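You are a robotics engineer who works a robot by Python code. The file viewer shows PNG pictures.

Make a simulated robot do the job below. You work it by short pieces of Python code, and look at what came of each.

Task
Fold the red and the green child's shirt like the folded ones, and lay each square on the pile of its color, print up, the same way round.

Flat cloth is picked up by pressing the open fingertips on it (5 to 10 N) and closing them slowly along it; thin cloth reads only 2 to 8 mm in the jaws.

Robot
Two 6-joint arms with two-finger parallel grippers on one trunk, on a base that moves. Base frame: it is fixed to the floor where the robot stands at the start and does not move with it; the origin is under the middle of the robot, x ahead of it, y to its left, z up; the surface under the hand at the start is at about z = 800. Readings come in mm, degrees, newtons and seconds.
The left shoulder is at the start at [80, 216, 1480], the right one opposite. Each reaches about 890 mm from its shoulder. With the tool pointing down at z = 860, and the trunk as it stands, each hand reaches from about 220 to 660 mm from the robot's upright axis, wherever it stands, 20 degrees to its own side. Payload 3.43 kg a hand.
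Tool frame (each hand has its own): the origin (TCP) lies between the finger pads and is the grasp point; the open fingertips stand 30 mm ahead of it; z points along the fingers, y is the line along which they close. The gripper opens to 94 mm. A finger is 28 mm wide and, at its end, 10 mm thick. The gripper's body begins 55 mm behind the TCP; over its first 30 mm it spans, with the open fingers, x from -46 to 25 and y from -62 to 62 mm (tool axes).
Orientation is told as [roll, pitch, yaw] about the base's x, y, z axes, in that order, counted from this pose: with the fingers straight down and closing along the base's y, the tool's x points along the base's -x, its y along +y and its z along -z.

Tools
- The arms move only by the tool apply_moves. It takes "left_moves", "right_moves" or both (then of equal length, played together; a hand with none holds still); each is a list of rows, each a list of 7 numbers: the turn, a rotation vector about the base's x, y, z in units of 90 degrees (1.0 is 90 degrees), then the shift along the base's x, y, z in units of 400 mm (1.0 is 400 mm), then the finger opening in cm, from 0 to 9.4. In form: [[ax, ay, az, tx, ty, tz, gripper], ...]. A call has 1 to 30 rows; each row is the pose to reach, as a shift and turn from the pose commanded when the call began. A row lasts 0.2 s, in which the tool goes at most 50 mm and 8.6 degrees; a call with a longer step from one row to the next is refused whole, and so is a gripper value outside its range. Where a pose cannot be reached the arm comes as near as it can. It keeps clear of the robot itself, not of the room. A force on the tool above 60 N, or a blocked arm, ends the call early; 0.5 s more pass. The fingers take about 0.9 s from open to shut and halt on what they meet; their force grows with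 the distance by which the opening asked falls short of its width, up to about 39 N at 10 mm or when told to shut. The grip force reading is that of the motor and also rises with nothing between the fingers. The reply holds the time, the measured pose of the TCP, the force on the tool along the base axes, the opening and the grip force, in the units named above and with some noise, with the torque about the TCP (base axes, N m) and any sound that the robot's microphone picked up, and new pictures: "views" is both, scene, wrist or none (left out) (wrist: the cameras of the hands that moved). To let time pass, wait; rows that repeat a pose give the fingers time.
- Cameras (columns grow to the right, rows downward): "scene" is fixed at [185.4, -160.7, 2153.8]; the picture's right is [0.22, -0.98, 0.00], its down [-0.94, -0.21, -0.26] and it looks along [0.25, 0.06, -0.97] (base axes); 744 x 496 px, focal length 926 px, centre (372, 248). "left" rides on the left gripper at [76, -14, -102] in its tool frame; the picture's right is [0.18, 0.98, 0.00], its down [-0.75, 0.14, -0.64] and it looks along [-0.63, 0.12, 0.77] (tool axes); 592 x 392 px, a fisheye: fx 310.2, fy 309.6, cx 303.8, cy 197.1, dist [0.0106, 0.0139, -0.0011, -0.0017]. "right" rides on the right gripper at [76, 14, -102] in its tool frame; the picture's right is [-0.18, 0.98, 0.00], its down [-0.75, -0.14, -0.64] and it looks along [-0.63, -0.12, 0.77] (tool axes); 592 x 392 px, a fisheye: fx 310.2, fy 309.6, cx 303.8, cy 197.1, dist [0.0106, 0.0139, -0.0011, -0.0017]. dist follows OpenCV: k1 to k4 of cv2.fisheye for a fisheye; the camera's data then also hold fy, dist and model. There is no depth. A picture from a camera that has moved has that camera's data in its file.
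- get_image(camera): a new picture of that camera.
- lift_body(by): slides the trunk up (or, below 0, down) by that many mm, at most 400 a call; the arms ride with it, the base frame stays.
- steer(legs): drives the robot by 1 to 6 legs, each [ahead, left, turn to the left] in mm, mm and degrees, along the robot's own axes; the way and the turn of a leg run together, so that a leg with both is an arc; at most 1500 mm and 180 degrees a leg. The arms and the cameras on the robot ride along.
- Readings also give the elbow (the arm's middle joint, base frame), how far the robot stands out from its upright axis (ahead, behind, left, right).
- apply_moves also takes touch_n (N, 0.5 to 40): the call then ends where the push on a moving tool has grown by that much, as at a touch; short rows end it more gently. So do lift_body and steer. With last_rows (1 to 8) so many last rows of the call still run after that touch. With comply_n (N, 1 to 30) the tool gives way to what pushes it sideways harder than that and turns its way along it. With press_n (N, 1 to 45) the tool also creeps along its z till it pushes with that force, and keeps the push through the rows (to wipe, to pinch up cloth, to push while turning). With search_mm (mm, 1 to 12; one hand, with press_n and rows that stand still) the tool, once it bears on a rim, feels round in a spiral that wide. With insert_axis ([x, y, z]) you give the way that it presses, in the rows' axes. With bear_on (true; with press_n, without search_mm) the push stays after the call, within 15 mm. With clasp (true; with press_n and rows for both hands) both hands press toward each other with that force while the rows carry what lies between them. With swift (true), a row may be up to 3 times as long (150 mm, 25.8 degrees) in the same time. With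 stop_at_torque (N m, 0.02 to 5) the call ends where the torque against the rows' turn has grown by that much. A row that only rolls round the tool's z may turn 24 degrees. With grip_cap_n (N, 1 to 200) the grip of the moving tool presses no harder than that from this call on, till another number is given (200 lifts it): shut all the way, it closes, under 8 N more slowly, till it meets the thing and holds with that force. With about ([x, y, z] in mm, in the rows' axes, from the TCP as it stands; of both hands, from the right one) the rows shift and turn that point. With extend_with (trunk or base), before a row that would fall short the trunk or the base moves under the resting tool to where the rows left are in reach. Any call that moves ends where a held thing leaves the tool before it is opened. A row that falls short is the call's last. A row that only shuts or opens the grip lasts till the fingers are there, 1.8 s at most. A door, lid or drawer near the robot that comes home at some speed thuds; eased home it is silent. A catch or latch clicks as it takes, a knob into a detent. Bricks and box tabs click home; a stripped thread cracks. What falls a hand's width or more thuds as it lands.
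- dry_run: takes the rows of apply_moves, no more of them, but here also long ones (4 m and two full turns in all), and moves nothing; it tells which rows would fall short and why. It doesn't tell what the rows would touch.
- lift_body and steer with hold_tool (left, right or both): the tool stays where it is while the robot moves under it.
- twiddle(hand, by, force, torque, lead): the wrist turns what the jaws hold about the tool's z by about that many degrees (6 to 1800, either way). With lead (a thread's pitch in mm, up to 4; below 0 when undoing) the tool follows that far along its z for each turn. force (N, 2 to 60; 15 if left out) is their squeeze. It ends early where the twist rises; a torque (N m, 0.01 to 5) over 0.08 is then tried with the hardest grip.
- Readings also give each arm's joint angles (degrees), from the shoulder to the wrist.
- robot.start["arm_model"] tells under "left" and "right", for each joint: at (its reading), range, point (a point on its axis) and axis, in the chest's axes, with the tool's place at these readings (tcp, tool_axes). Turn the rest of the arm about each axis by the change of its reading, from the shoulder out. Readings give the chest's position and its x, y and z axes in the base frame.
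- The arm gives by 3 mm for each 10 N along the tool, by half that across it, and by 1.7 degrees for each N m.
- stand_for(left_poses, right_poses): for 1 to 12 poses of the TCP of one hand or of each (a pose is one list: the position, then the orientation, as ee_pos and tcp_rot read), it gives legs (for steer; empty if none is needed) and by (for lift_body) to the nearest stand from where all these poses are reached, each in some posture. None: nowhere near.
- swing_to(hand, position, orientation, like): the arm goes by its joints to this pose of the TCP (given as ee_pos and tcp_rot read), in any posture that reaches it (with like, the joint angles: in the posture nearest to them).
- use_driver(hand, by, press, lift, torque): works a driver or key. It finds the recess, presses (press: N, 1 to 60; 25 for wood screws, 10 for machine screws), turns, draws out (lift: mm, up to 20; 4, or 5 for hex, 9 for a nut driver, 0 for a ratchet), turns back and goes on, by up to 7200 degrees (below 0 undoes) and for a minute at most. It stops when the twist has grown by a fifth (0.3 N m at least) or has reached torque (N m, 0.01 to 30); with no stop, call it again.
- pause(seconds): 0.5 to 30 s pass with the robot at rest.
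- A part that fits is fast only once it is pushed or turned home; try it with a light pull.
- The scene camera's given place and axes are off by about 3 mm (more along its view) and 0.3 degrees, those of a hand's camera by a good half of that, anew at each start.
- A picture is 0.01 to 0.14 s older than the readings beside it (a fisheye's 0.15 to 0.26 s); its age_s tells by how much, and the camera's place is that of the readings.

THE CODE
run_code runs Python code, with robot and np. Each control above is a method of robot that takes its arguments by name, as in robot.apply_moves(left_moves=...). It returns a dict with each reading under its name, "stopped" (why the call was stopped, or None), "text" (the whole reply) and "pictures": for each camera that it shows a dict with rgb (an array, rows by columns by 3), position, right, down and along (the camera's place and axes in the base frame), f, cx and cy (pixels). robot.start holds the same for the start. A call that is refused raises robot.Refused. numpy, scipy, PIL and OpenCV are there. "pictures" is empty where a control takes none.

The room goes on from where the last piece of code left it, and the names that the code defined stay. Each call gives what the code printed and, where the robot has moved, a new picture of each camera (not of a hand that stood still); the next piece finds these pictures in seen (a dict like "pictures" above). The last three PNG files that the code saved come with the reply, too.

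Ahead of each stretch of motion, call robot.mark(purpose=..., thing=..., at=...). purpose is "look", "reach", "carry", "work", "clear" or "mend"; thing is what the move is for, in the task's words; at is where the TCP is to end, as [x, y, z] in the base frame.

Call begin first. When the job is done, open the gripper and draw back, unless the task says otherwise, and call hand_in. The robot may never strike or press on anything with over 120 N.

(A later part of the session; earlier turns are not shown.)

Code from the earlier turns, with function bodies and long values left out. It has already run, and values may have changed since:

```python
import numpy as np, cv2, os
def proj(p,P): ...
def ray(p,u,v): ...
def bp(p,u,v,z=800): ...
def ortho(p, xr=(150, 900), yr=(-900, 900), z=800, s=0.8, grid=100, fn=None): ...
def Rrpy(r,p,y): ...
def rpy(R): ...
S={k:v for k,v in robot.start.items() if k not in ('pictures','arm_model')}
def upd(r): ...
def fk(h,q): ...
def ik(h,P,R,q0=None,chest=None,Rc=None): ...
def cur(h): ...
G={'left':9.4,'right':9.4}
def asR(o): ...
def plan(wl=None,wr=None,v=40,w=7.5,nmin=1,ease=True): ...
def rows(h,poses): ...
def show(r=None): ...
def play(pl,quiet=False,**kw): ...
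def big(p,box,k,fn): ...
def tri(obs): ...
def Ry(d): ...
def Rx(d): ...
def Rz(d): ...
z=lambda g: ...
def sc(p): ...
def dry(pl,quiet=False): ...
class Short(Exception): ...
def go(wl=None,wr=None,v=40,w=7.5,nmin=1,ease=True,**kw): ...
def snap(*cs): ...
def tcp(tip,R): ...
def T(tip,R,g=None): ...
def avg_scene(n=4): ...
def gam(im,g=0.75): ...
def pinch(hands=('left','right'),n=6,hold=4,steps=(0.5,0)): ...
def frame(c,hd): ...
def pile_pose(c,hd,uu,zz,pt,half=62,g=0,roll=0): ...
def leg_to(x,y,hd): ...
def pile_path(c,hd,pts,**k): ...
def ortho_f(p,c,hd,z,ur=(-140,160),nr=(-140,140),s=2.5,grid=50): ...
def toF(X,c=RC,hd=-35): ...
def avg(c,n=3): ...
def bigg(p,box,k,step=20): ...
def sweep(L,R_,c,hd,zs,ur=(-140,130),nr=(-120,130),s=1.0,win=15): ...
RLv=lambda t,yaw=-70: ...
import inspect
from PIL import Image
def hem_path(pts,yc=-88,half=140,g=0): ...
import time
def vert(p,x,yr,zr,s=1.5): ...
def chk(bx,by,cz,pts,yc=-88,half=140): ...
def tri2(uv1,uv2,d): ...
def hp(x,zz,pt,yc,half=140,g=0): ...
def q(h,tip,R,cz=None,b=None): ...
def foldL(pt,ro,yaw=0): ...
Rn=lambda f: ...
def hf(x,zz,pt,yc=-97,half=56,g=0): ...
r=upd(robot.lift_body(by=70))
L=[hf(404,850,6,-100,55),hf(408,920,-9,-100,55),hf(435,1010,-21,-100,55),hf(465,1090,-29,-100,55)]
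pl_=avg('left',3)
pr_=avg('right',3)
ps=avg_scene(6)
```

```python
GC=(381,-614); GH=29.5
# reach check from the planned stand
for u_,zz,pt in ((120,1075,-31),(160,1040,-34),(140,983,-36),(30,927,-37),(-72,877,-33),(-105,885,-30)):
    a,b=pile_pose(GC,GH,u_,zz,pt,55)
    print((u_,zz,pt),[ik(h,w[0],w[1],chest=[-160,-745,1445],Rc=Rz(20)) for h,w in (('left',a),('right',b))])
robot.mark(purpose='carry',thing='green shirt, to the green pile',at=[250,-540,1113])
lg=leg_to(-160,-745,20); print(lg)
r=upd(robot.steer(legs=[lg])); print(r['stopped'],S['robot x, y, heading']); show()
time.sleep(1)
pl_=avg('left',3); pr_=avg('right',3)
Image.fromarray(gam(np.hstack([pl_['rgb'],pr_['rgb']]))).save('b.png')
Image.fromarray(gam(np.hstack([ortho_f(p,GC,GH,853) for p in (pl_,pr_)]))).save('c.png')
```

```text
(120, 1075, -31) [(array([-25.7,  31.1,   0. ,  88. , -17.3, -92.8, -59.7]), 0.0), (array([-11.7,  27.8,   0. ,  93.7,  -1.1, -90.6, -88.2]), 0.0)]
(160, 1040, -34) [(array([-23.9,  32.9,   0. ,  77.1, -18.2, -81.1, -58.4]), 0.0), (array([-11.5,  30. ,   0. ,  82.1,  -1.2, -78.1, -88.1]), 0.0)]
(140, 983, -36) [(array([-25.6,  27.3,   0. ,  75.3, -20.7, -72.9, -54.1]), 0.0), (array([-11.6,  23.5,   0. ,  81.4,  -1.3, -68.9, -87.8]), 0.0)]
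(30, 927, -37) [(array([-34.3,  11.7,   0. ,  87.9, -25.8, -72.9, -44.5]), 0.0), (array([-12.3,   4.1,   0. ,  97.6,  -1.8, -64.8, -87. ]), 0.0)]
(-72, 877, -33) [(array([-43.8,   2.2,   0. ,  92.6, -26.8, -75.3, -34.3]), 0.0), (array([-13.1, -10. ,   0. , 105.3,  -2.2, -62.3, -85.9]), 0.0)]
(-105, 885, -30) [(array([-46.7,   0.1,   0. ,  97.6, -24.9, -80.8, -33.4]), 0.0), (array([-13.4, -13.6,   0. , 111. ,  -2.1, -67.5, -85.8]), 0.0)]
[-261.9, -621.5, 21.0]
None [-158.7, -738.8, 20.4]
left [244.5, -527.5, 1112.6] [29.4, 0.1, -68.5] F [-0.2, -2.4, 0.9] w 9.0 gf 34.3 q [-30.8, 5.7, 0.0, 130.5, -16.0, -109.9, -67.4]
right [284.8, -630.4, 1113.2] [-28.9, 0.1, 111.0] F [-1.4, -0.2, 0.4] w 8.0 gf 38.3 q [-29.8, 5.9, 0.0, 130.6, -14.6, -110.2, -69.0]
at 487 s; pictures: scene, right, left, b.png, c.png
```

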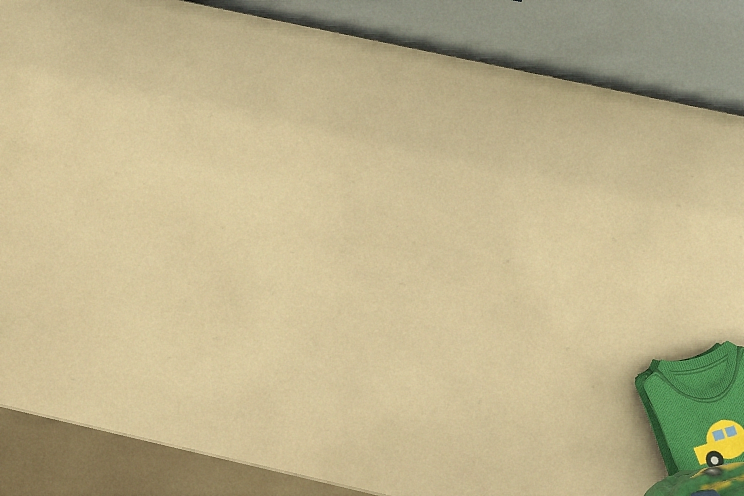

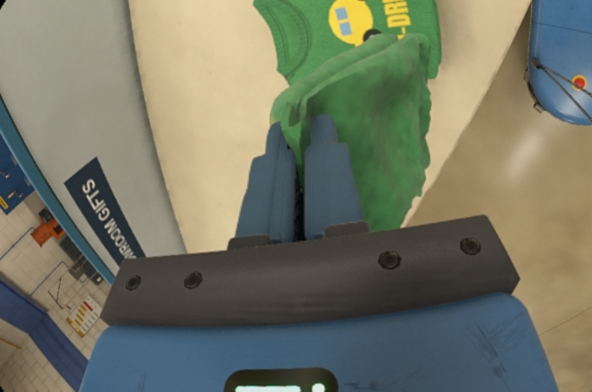

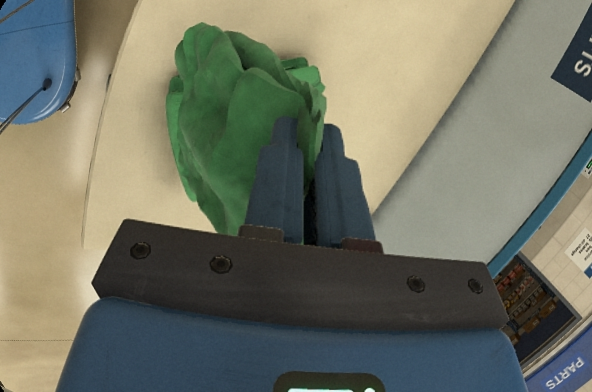

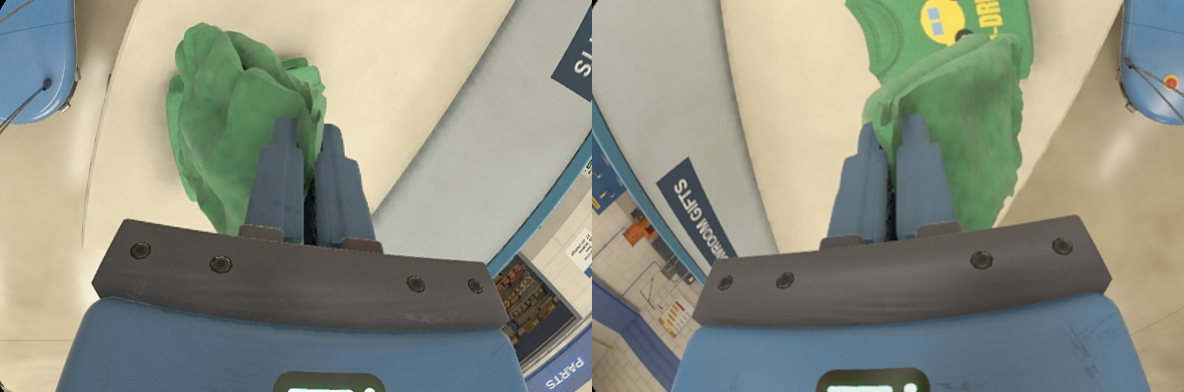

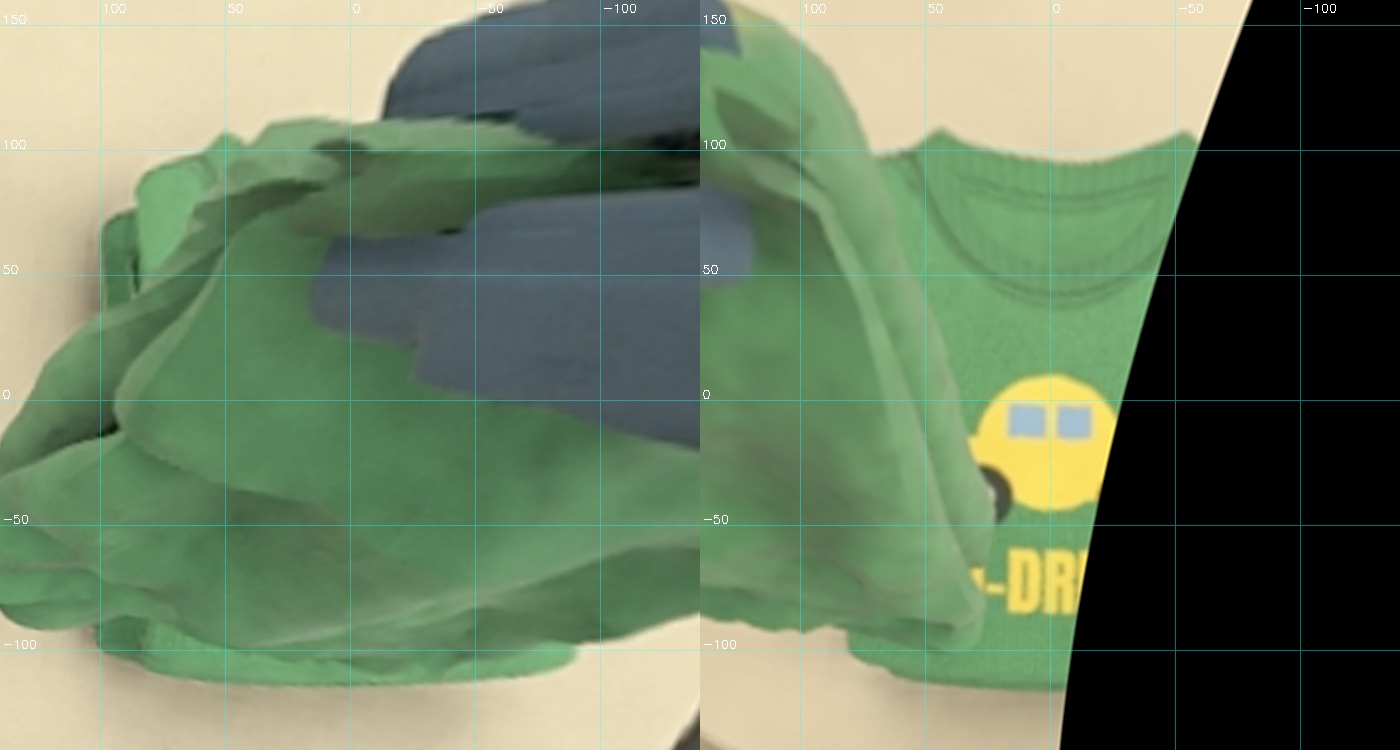

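```python
GC=(382,-615.5); GH=29.5
robot.mark(purpose='carry',thing='green shirt, onto the green pile',at=[330,-582,915])
wl,wr=pile_path(GC,GH,[(20,1092,-29),(120,1078,-31),(160,1042,-34),(142,992,-36),(92,958,-37),(30,928,-37),(-22,900,-37),(-42,890,-36)],half=55)
go(wl,wr,v=[32,30,22,18,18,18,16,12])
pl_=avg('left',3); pr_=avg('right',3); ps=avg_scene(4)
Image.fromarray(gam(np.hstack([pl_['rgb'],pr_['rgb']]))).save('b.png')
Image.fromarray(gam(np.hstack([ortho_f(p,GC,GH,870,s=2) for p in (pl_,ps,pr_)]))).save('c.png')
```

```text
left [303.4, -599.1, 914.1] [36.3, 0.2, -60.6] F [1.4, -1.7, 1.1] w 9.0 gf 34.1 q [-43.1, 5.4, 0.0, 89.8, -29.3, -73.2, -35.1]
right [357.0, -694.4, 914.3] [-36.3, -0.2, 119.7] F [-1.1, 0.3, 1.7] w 8.0 gf 38.7 q [-10.5, -7.8, 0.0, 104.3, -0.8, -60.2, -88.4]
at 498 s; pictures: scene, right, left, b.png, c.png
```

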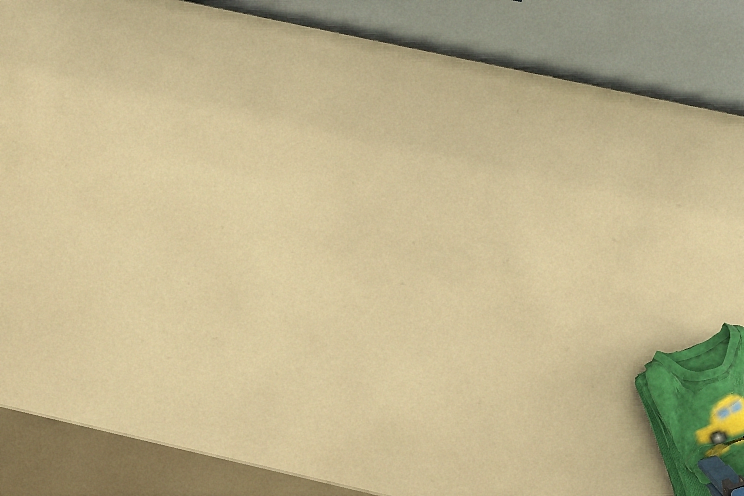

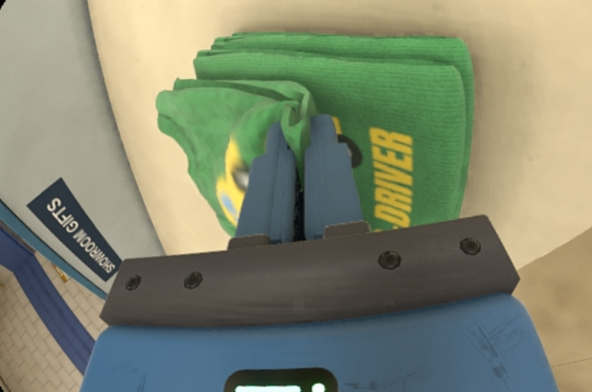

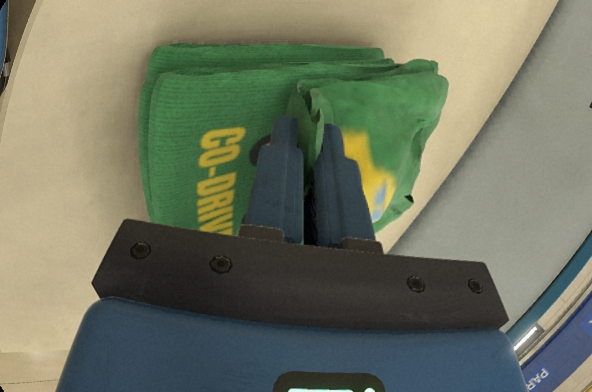

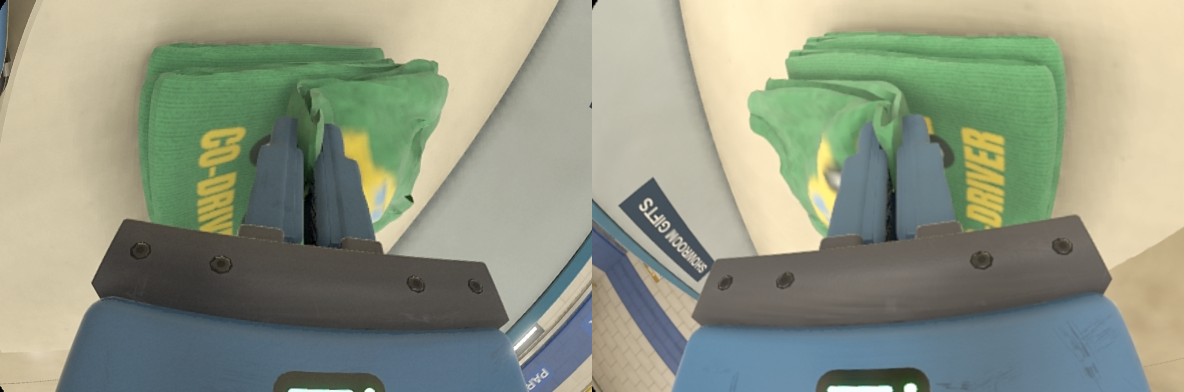

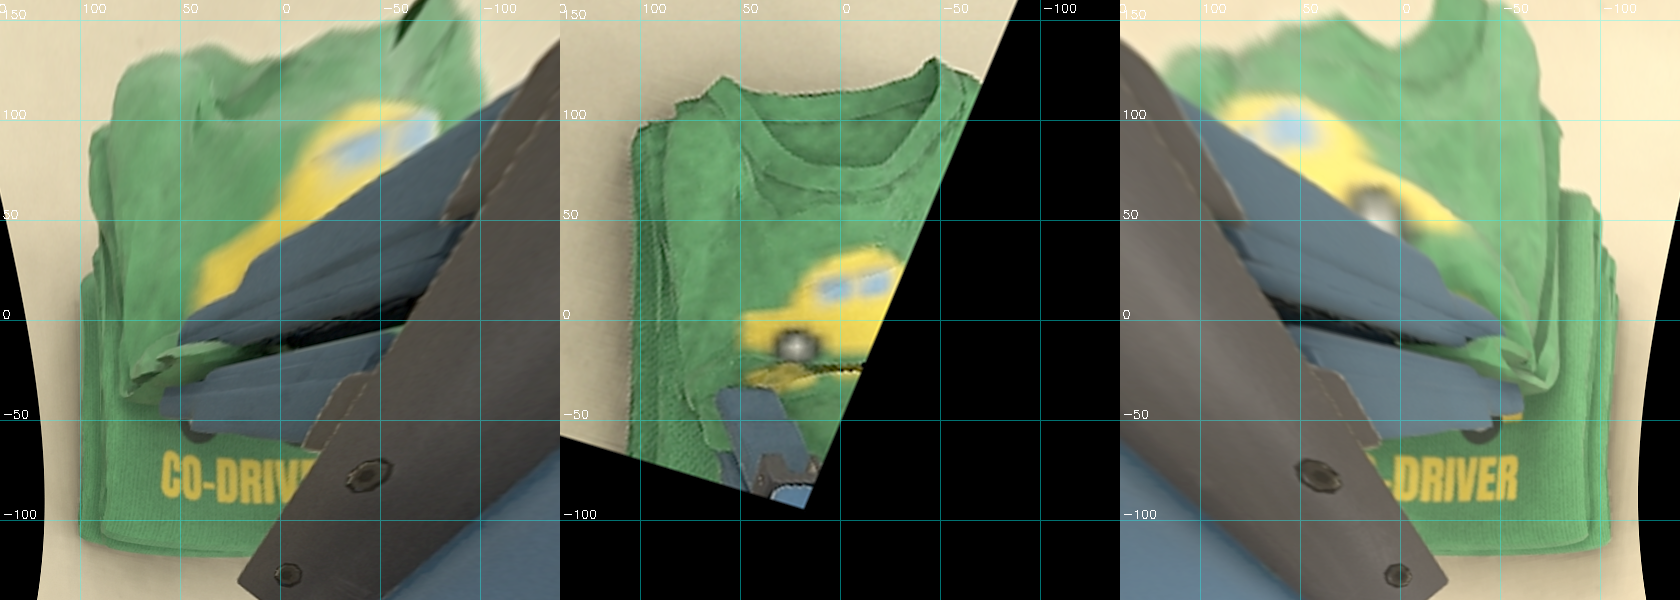

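```python
show(); print(S['time'],G)
for h in ('left','right'):
    p,R=cur(h); print(h,toF(p+30*R[:,2],GC,GH))
ps=avg_scene(6); pl_=avg('left',3); pr_=avg('right',3)
Image.fromarray(bigg(ps,(620,305,744,496),5,10)).save('a.png')
Image.fromarray(bigg(pl_,(260,30,470,240),5,20)).save('b.png')
Image.fromarray(bigg(pr_,(140,20,350,240),5,20)).save('c.png')
```

```text
left [303.4, -599.1, 914.1] [36.3, 0.2, -60.6] F [1.4, -1.7, 1.1] w 9.0 gf 34.1 q [-43.1, 5.4, 0.0, 89.8, -29.3, -73.2, -35.1]
right [357.0, -694.4, 914.3] [-36.3, -0.2, 119.7] F [-1.1, 0.3, 1.7] w 8.0 gf 38.7 q [-10.5, -7.8, 0.0, 104.3, -0.8, -60.2, -88.4]
493.7 {'left': 0.0, 'right': 0.0}
left [-42.6  53.  889.9]
right [-42.9 -56.2 890.1]
at 498 s; pictures: a.png, b.png, c.png
```

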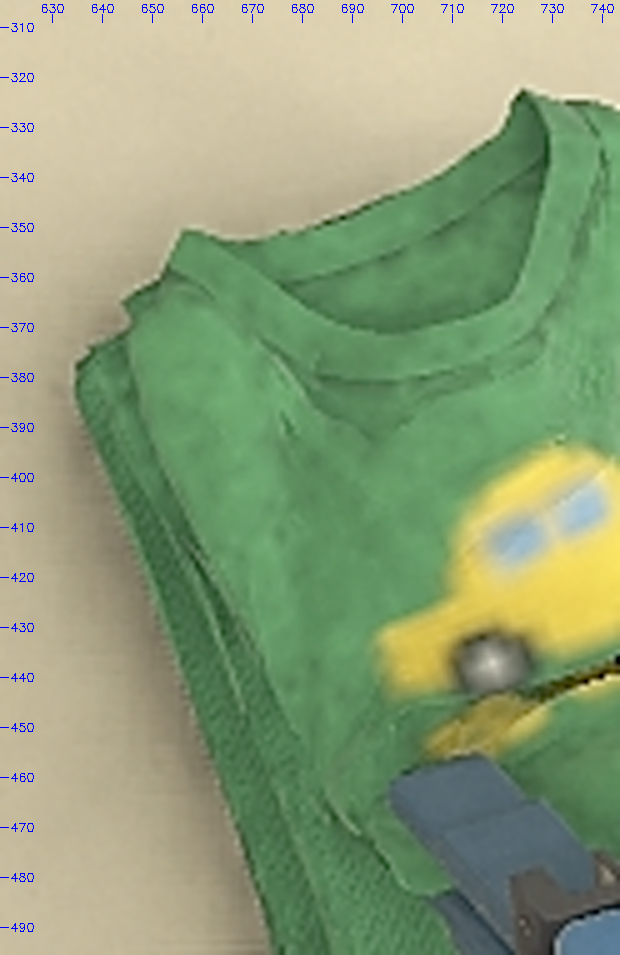

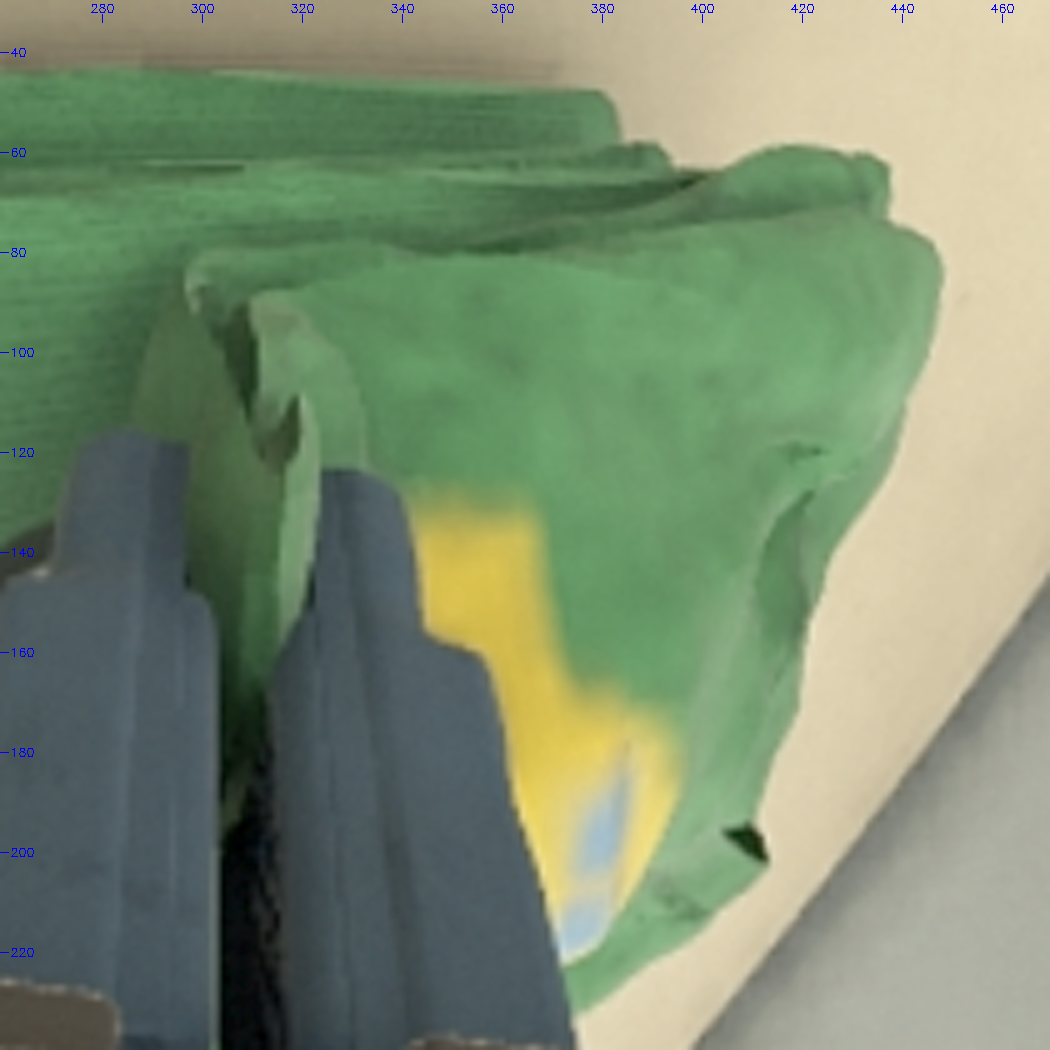

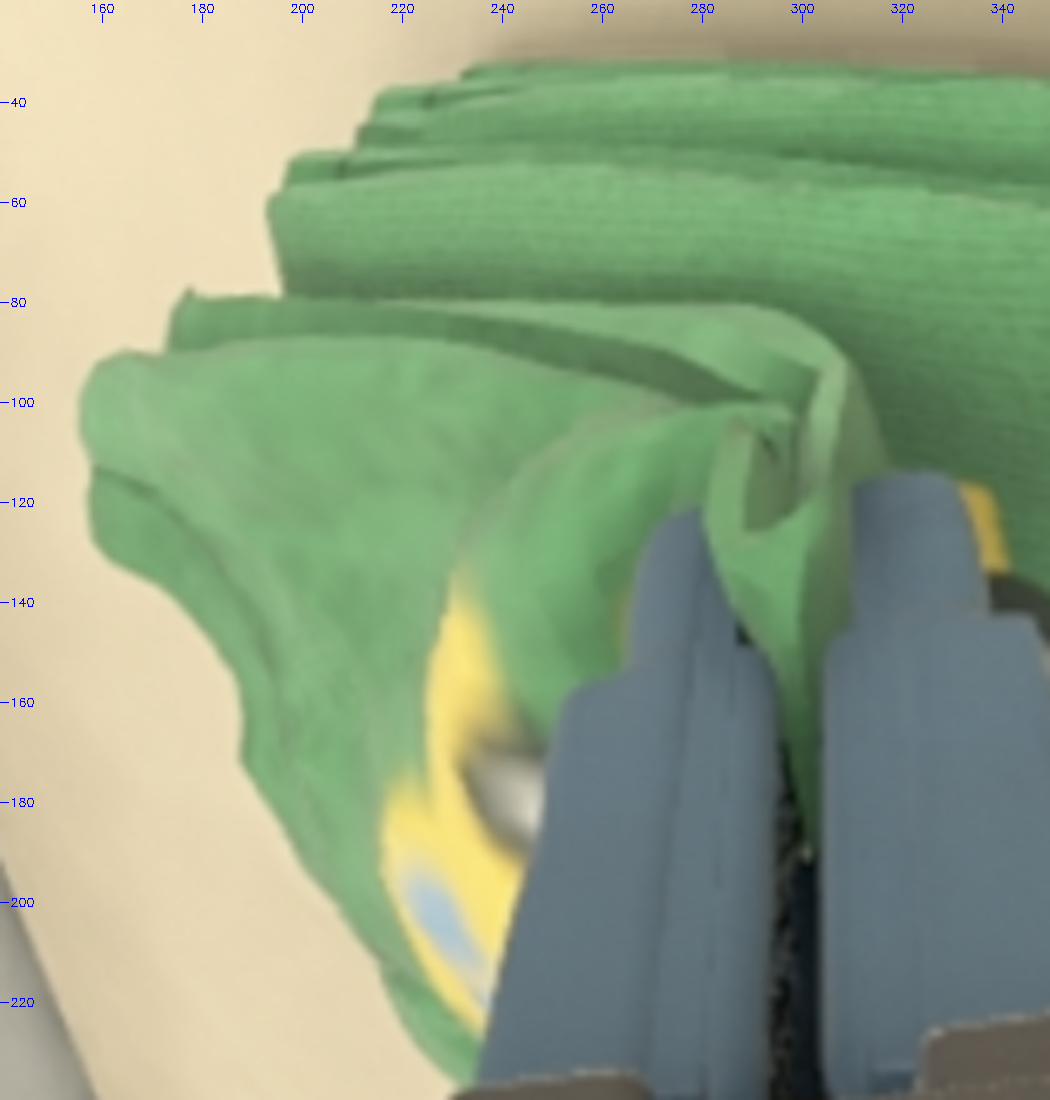

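```python
robot.mark(purpose='carry',thing='green shirt, onto the green pile',at=[283,-612,905])
a1,_=pile_pose(GC,GH,-55,884,-36,55); a2,_=pile_pose(GC,GH,-65,880,-35,55)
_,b1=pile_pose(GC,GH,-58,884,-36,57); _,b2=pile_pose(GC,GH,-70,880,-35,57)
go([a1,a2],[b1,b2],v=9)
pl_=avg('left',3); pr_=avg('right',3); ps=avg_scene(5)
Image.fromarray(gam(np.hstack([pl_['rgb'],pr_['rgb']]))).save('b.png')
Image.fromarray(gam(np.hstack([ortho_f(p,GC,GH,872,s=2) for p in (pl_,ps,pr_)]))).save('c.png')
```

```text
left [283.1, -608.1, 905.1] [35.0, -0.1, -60.6] F [1.8, -2.7, 1.4] w 9.0 gf 34.4 q [-45.0, 3.3, 0.0, 91.2, -28.7, -74.0, -33.3]
right [334.6, -708.1, 904.7] [-34.9, -0.1, 119.3] F [-1.3, 1.3, 2.7] w 8.0 gf 38.6 q [-10.6, -11.2, 0.0, 106.3, -1.3, -60.1, -87.7]
at 505 s; pictures: scene, right, left, b.png, c.png
```

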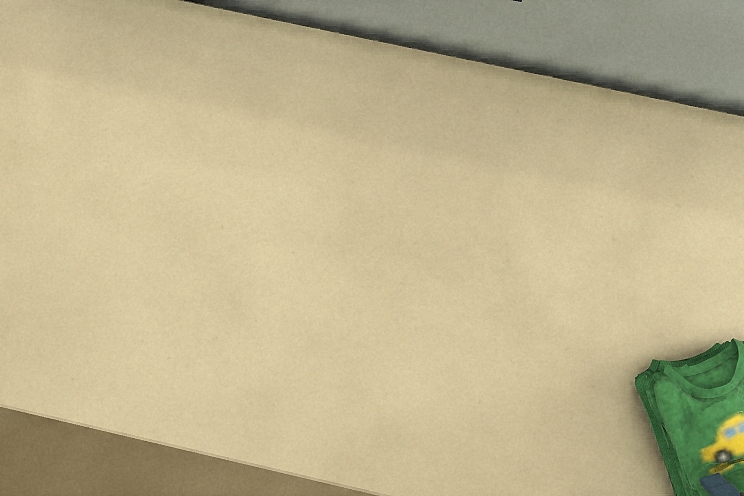

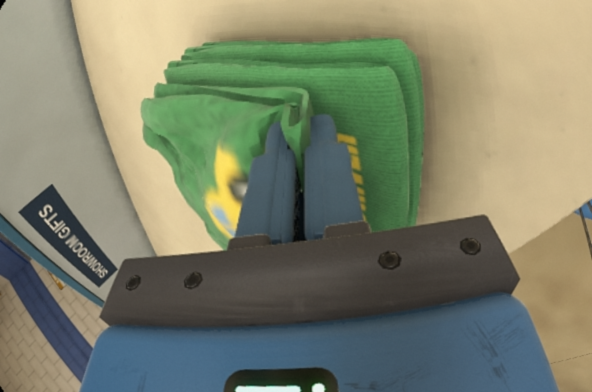

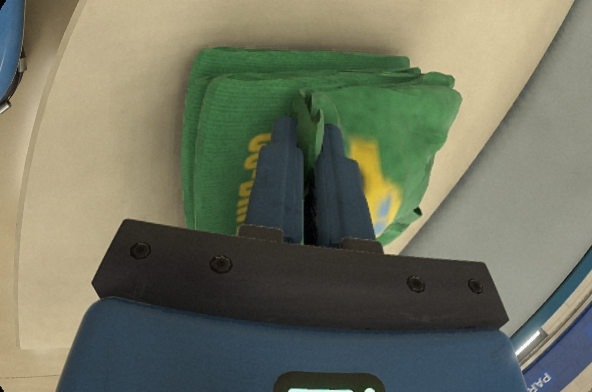

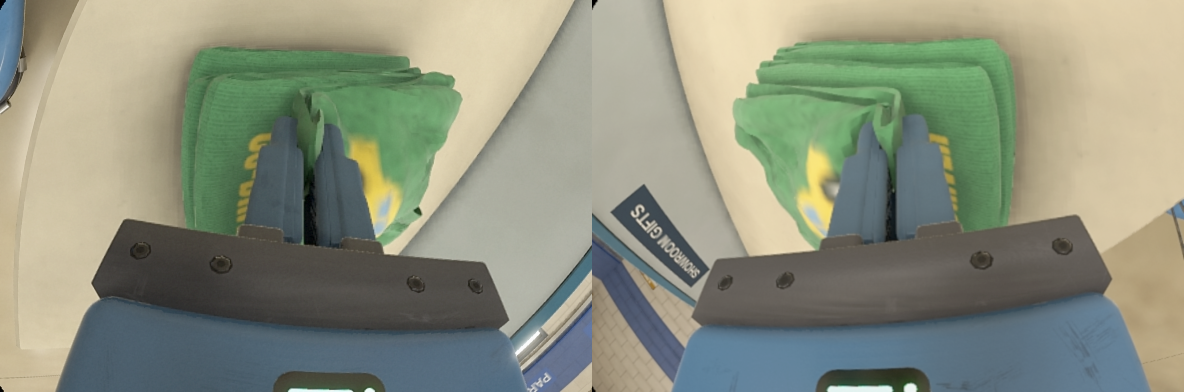

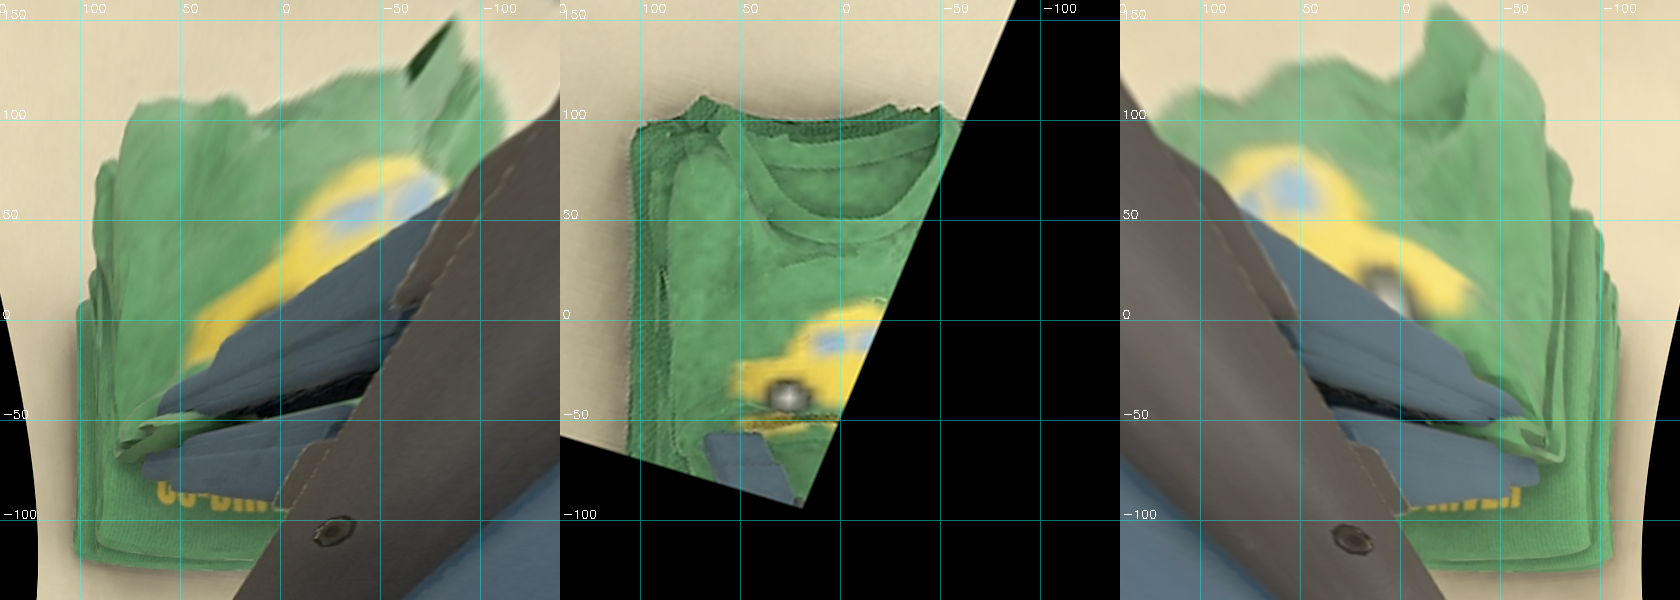

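```python
robot.mark(purpose='clear',thing='green shirt',at=[205,-590,990])
upd(robot.apply_moves(left_moves=[z(2.8)],right_moves=[z(2.8)])); G['left']=G['right']=2.8
P=[(-84,882,-34,62),(-104,886,-33,84),(-116,902,-31,112),(-112,965,-26,122)]
wl=[pile_pose(GC,GH,u_,zz,pt,hh,2.8)[0] for u_,zz,pt,hh in P]
wr=[pile_pose(GC,GH,u_-3,zz,pt,hh+2,2.8)[1] for u_,zz,pt,hh in P]
go(wl,wr,v=[12,14,20,28])
time.sleep(0.8)
pl_=avg('left',4); pr_=avg('right',4); ps=avg_scene(5)
Image.fromarray(gam(np.hstack([pl_['rgb'],pr_['rgb']]))).save('b.png')
Image.fromarray(gam(np.hstack([ortho_f(p,GC,GH,880,s=2) for p in (pl_,ps,pr_)]))).save('c.png')
```

```text
left [213.2, -570.3, 992.3] [25.6, -0.2, -60.1] F [0.4, -1.9, 0.0] w 28.2 gf 0.1 q [-39.7, -3.9, 0.0, 118.2, -19.0, -96.3, -46.0]
right [331.2, -787.2, 992.4] [-25.9, 0.0, 119.7] F [-1.2, 0.1, -0.9] w 27.8 gf 0.1 q [3.3, -10.2, 0.0, 124.2, 5.4, -88.6, -101.3]
at 510 s; pictures: scene, right, left, b.png, c.png
```

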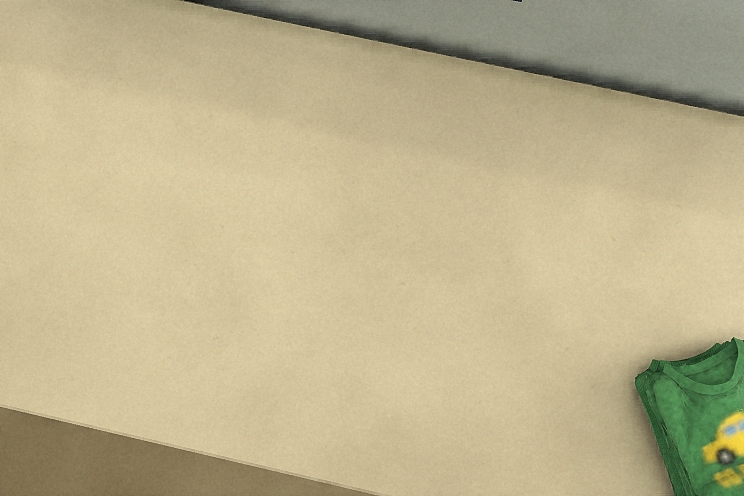

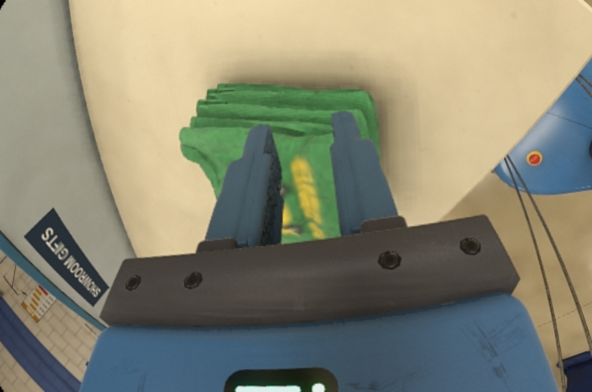

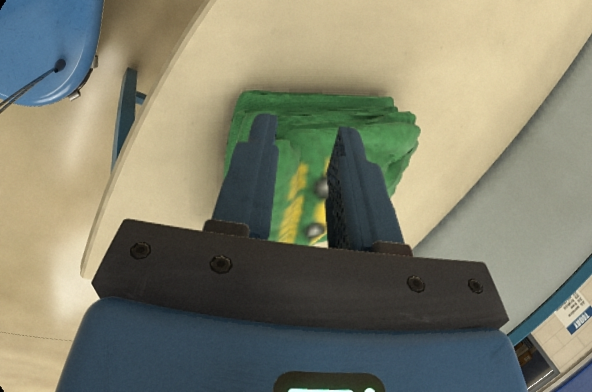

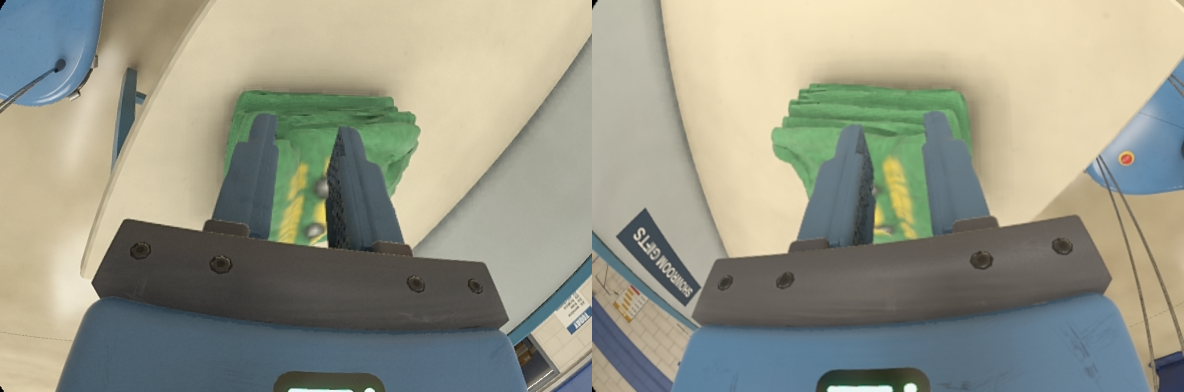

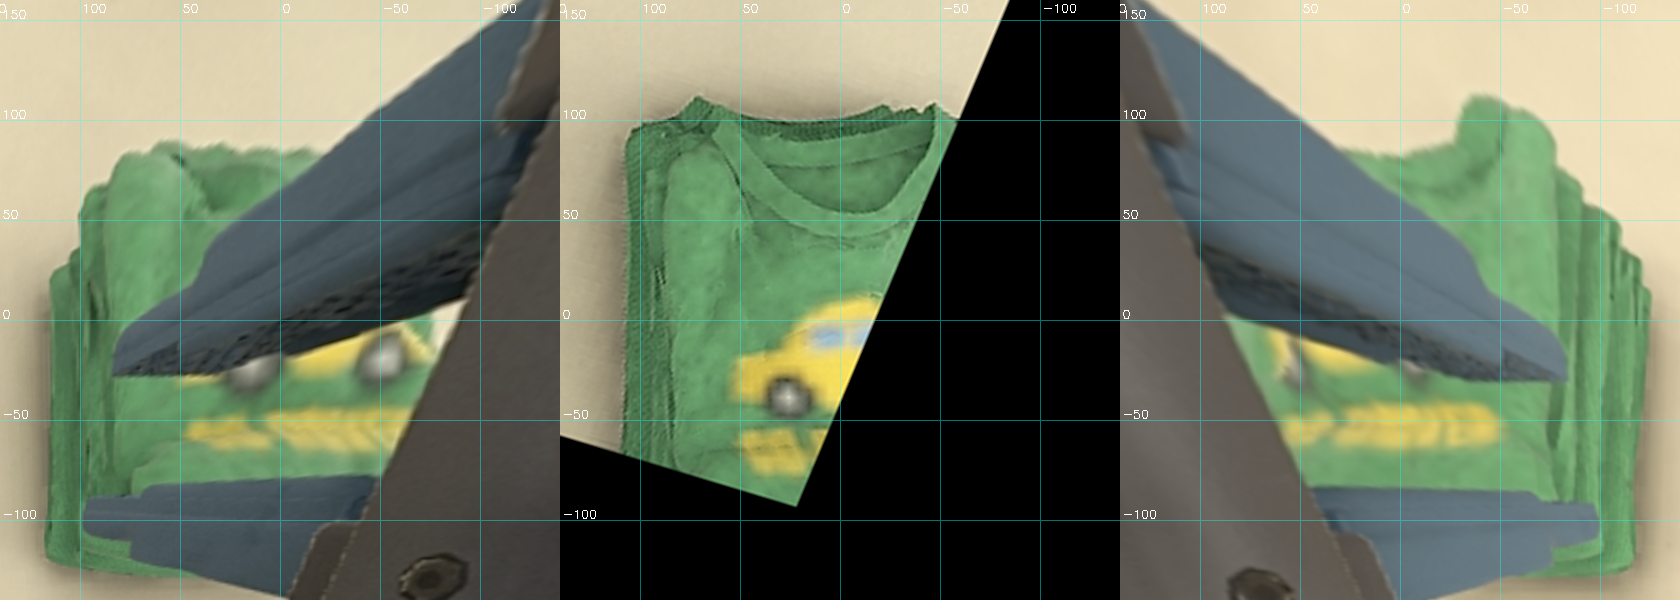

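```python
robot.mark(purpose='clear',thing='green shirt',at=[225,-580,1060])
wl,wr=pile_path(GC,GH,[(-95,1035,-27)],half=112,g=9.4)
go(wl,wr,v=18)
time.sleep(0.8)
pl_=avg('left',4); pr_=avg('right',4); ps=avg_scene(5)
Image.fromarray(np.hstack([bigg(pl_,(200,30,440,250),3,20),bigg(pr_,(160,30,400,250),3,20)])).save('b.png')
Image.fromarray(gam(np.hstack([ortho_f(p,GC,GH,880,s=2) for p in (pl_,ps,pr_)]))).save('c.png')
```

```text
left [232.3, -571.7, 1061.9] [27.1, 0.2, -60.6] F [-0.2, -0.6, 1.1] w 93.8 gf 0.1 q [-39.6, 3.0, 0.0, 123.7, -21.0, -106.8, -51.3]
right [342.7, -765.6, 1061.6] [-26.9, 0.3, 119.6] F [-2.1, -1.4, -0.7] w 94.1 gf 0.1 q [-0.1, -3.1, 0.0, 130.6, 3.8, -100.8, -97.4]
at 511 s; pictures: scene, right, left, b.png, c.png
```

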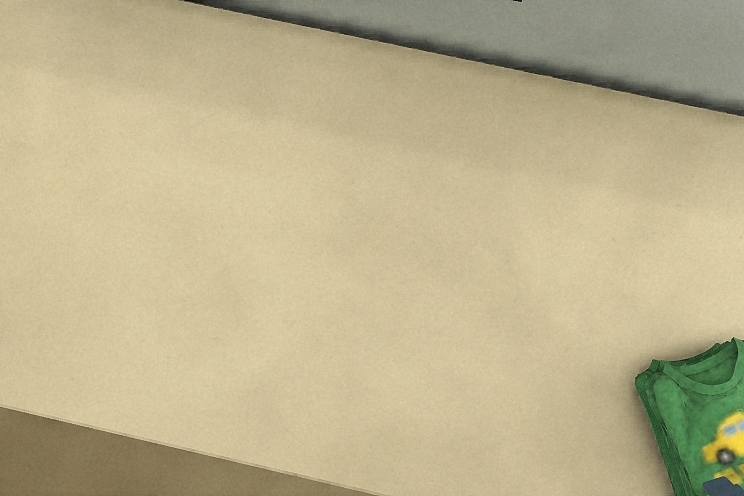

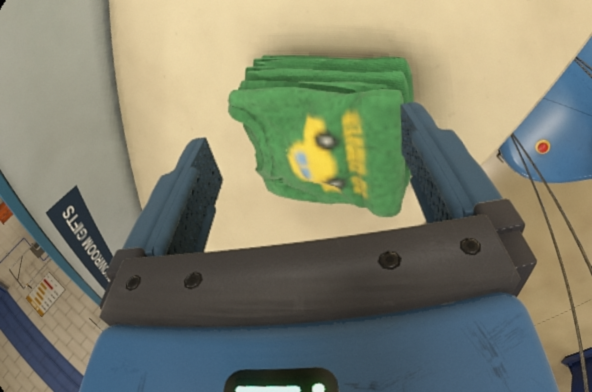

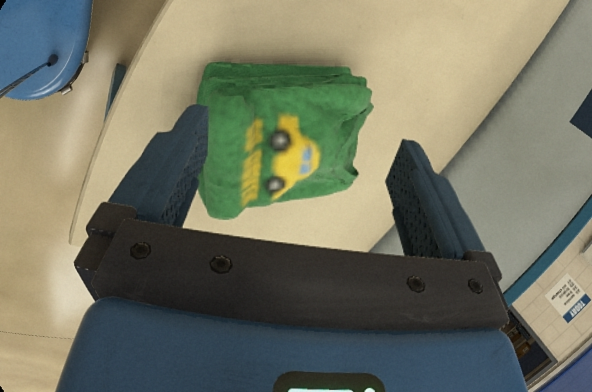

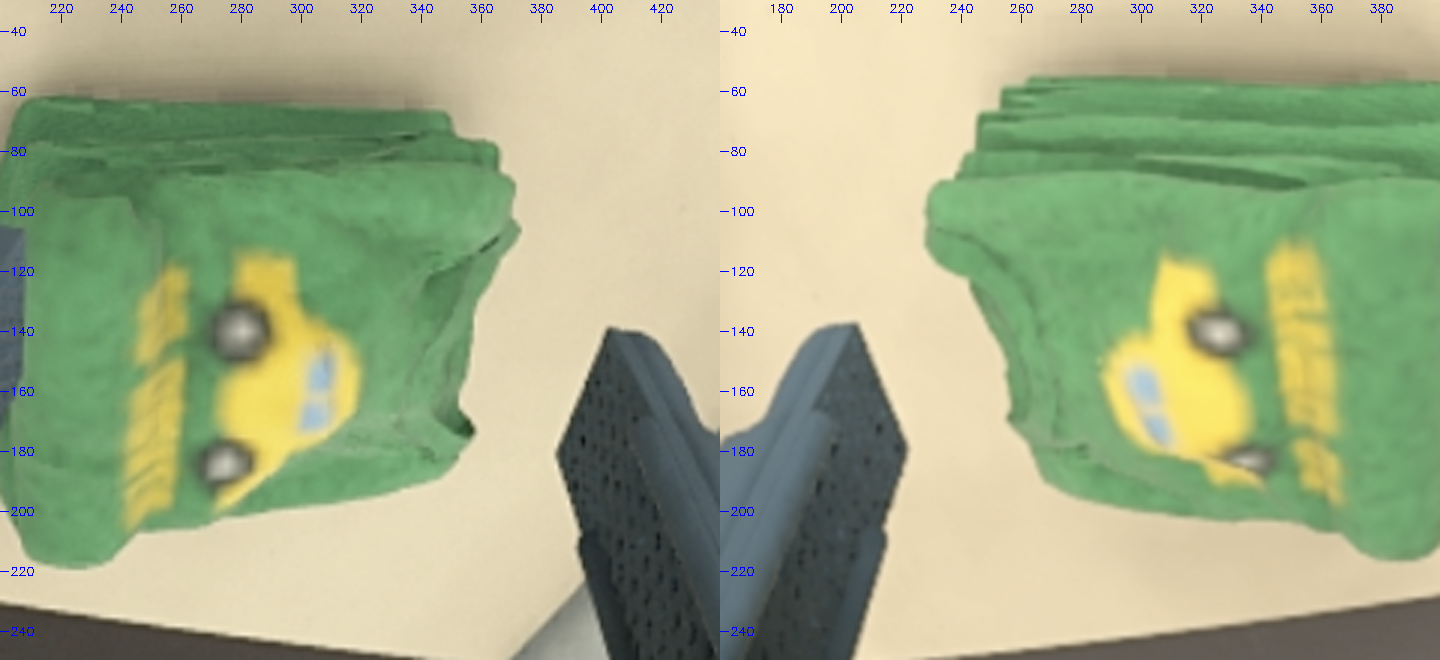

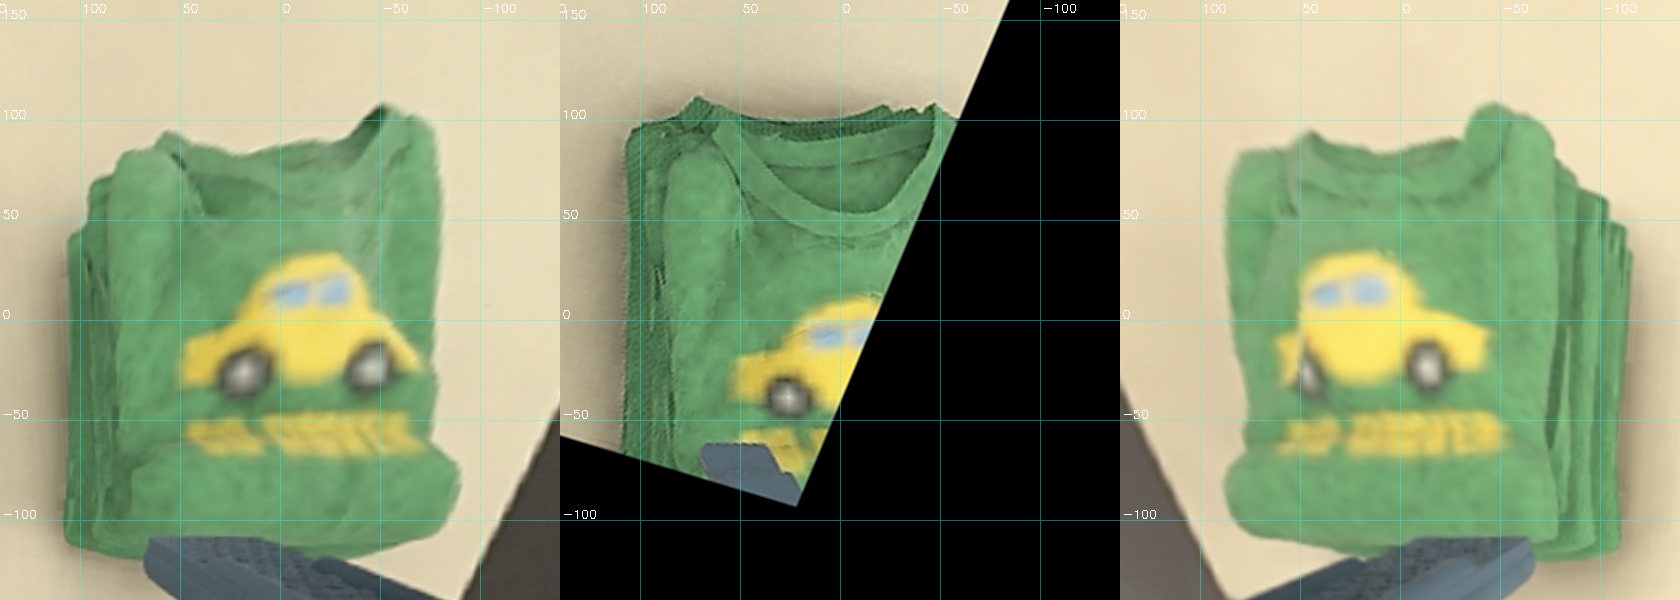

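```python
pts={'wheelL':((280,140),(335.5,183.5)),'wheelR':((275,185),(326,140)),'winL':((306,154),(306,173)),'winR':((304.5,169),(300,158)),'roof':((319.5,158),(288,158)),
'neckL':((372.5,106),(256,169)),'neckR':((357,174),(229,110)),'textgap':((255,150),(359,177))}
for k,(a,b) in pts.items():
    X,e=tri([(pl_,*a),(pr_,*b)]); print(k,toF(X,GC,GH),e)
print('wheelL w scene',toF(tri([(pl_,280,140),(ps,725.5,456.5)])[0],GC,GH))
Image.fromarray(bigg(ps,(620,320,744,496),5,10)).save('a.png')
Image.fromarray(np.hstack([bigg(pl_,(180,50,390,230),4,20),bigg(pr_,(220,45,430,225),4,20)])).save('b.png')
```

```text
wheelL [-36.9  30.4 899.1] [0.3 0.3]
wheelR [-34.9 -28.  901. ] [0.1 0.1]
winL [ -6.5  14.5 907.3] [0.2 0.2]
winR [ -3.8  -6.  907.6] [0.6 0.6]
roof [ 17.9   1.5 900.5] [0.3 0.3]
neckL [103.5  52.6 869.1] [0.2 0.2]
neckR [104.7 -49.7 881.3] [0.1 0.1]
textgap [-63.3  19.3 895.4] [1.7 1.7]
wheelL w scene [-38.   33.1 902.2]
at 511 s; pictures: a.png, b.png
```

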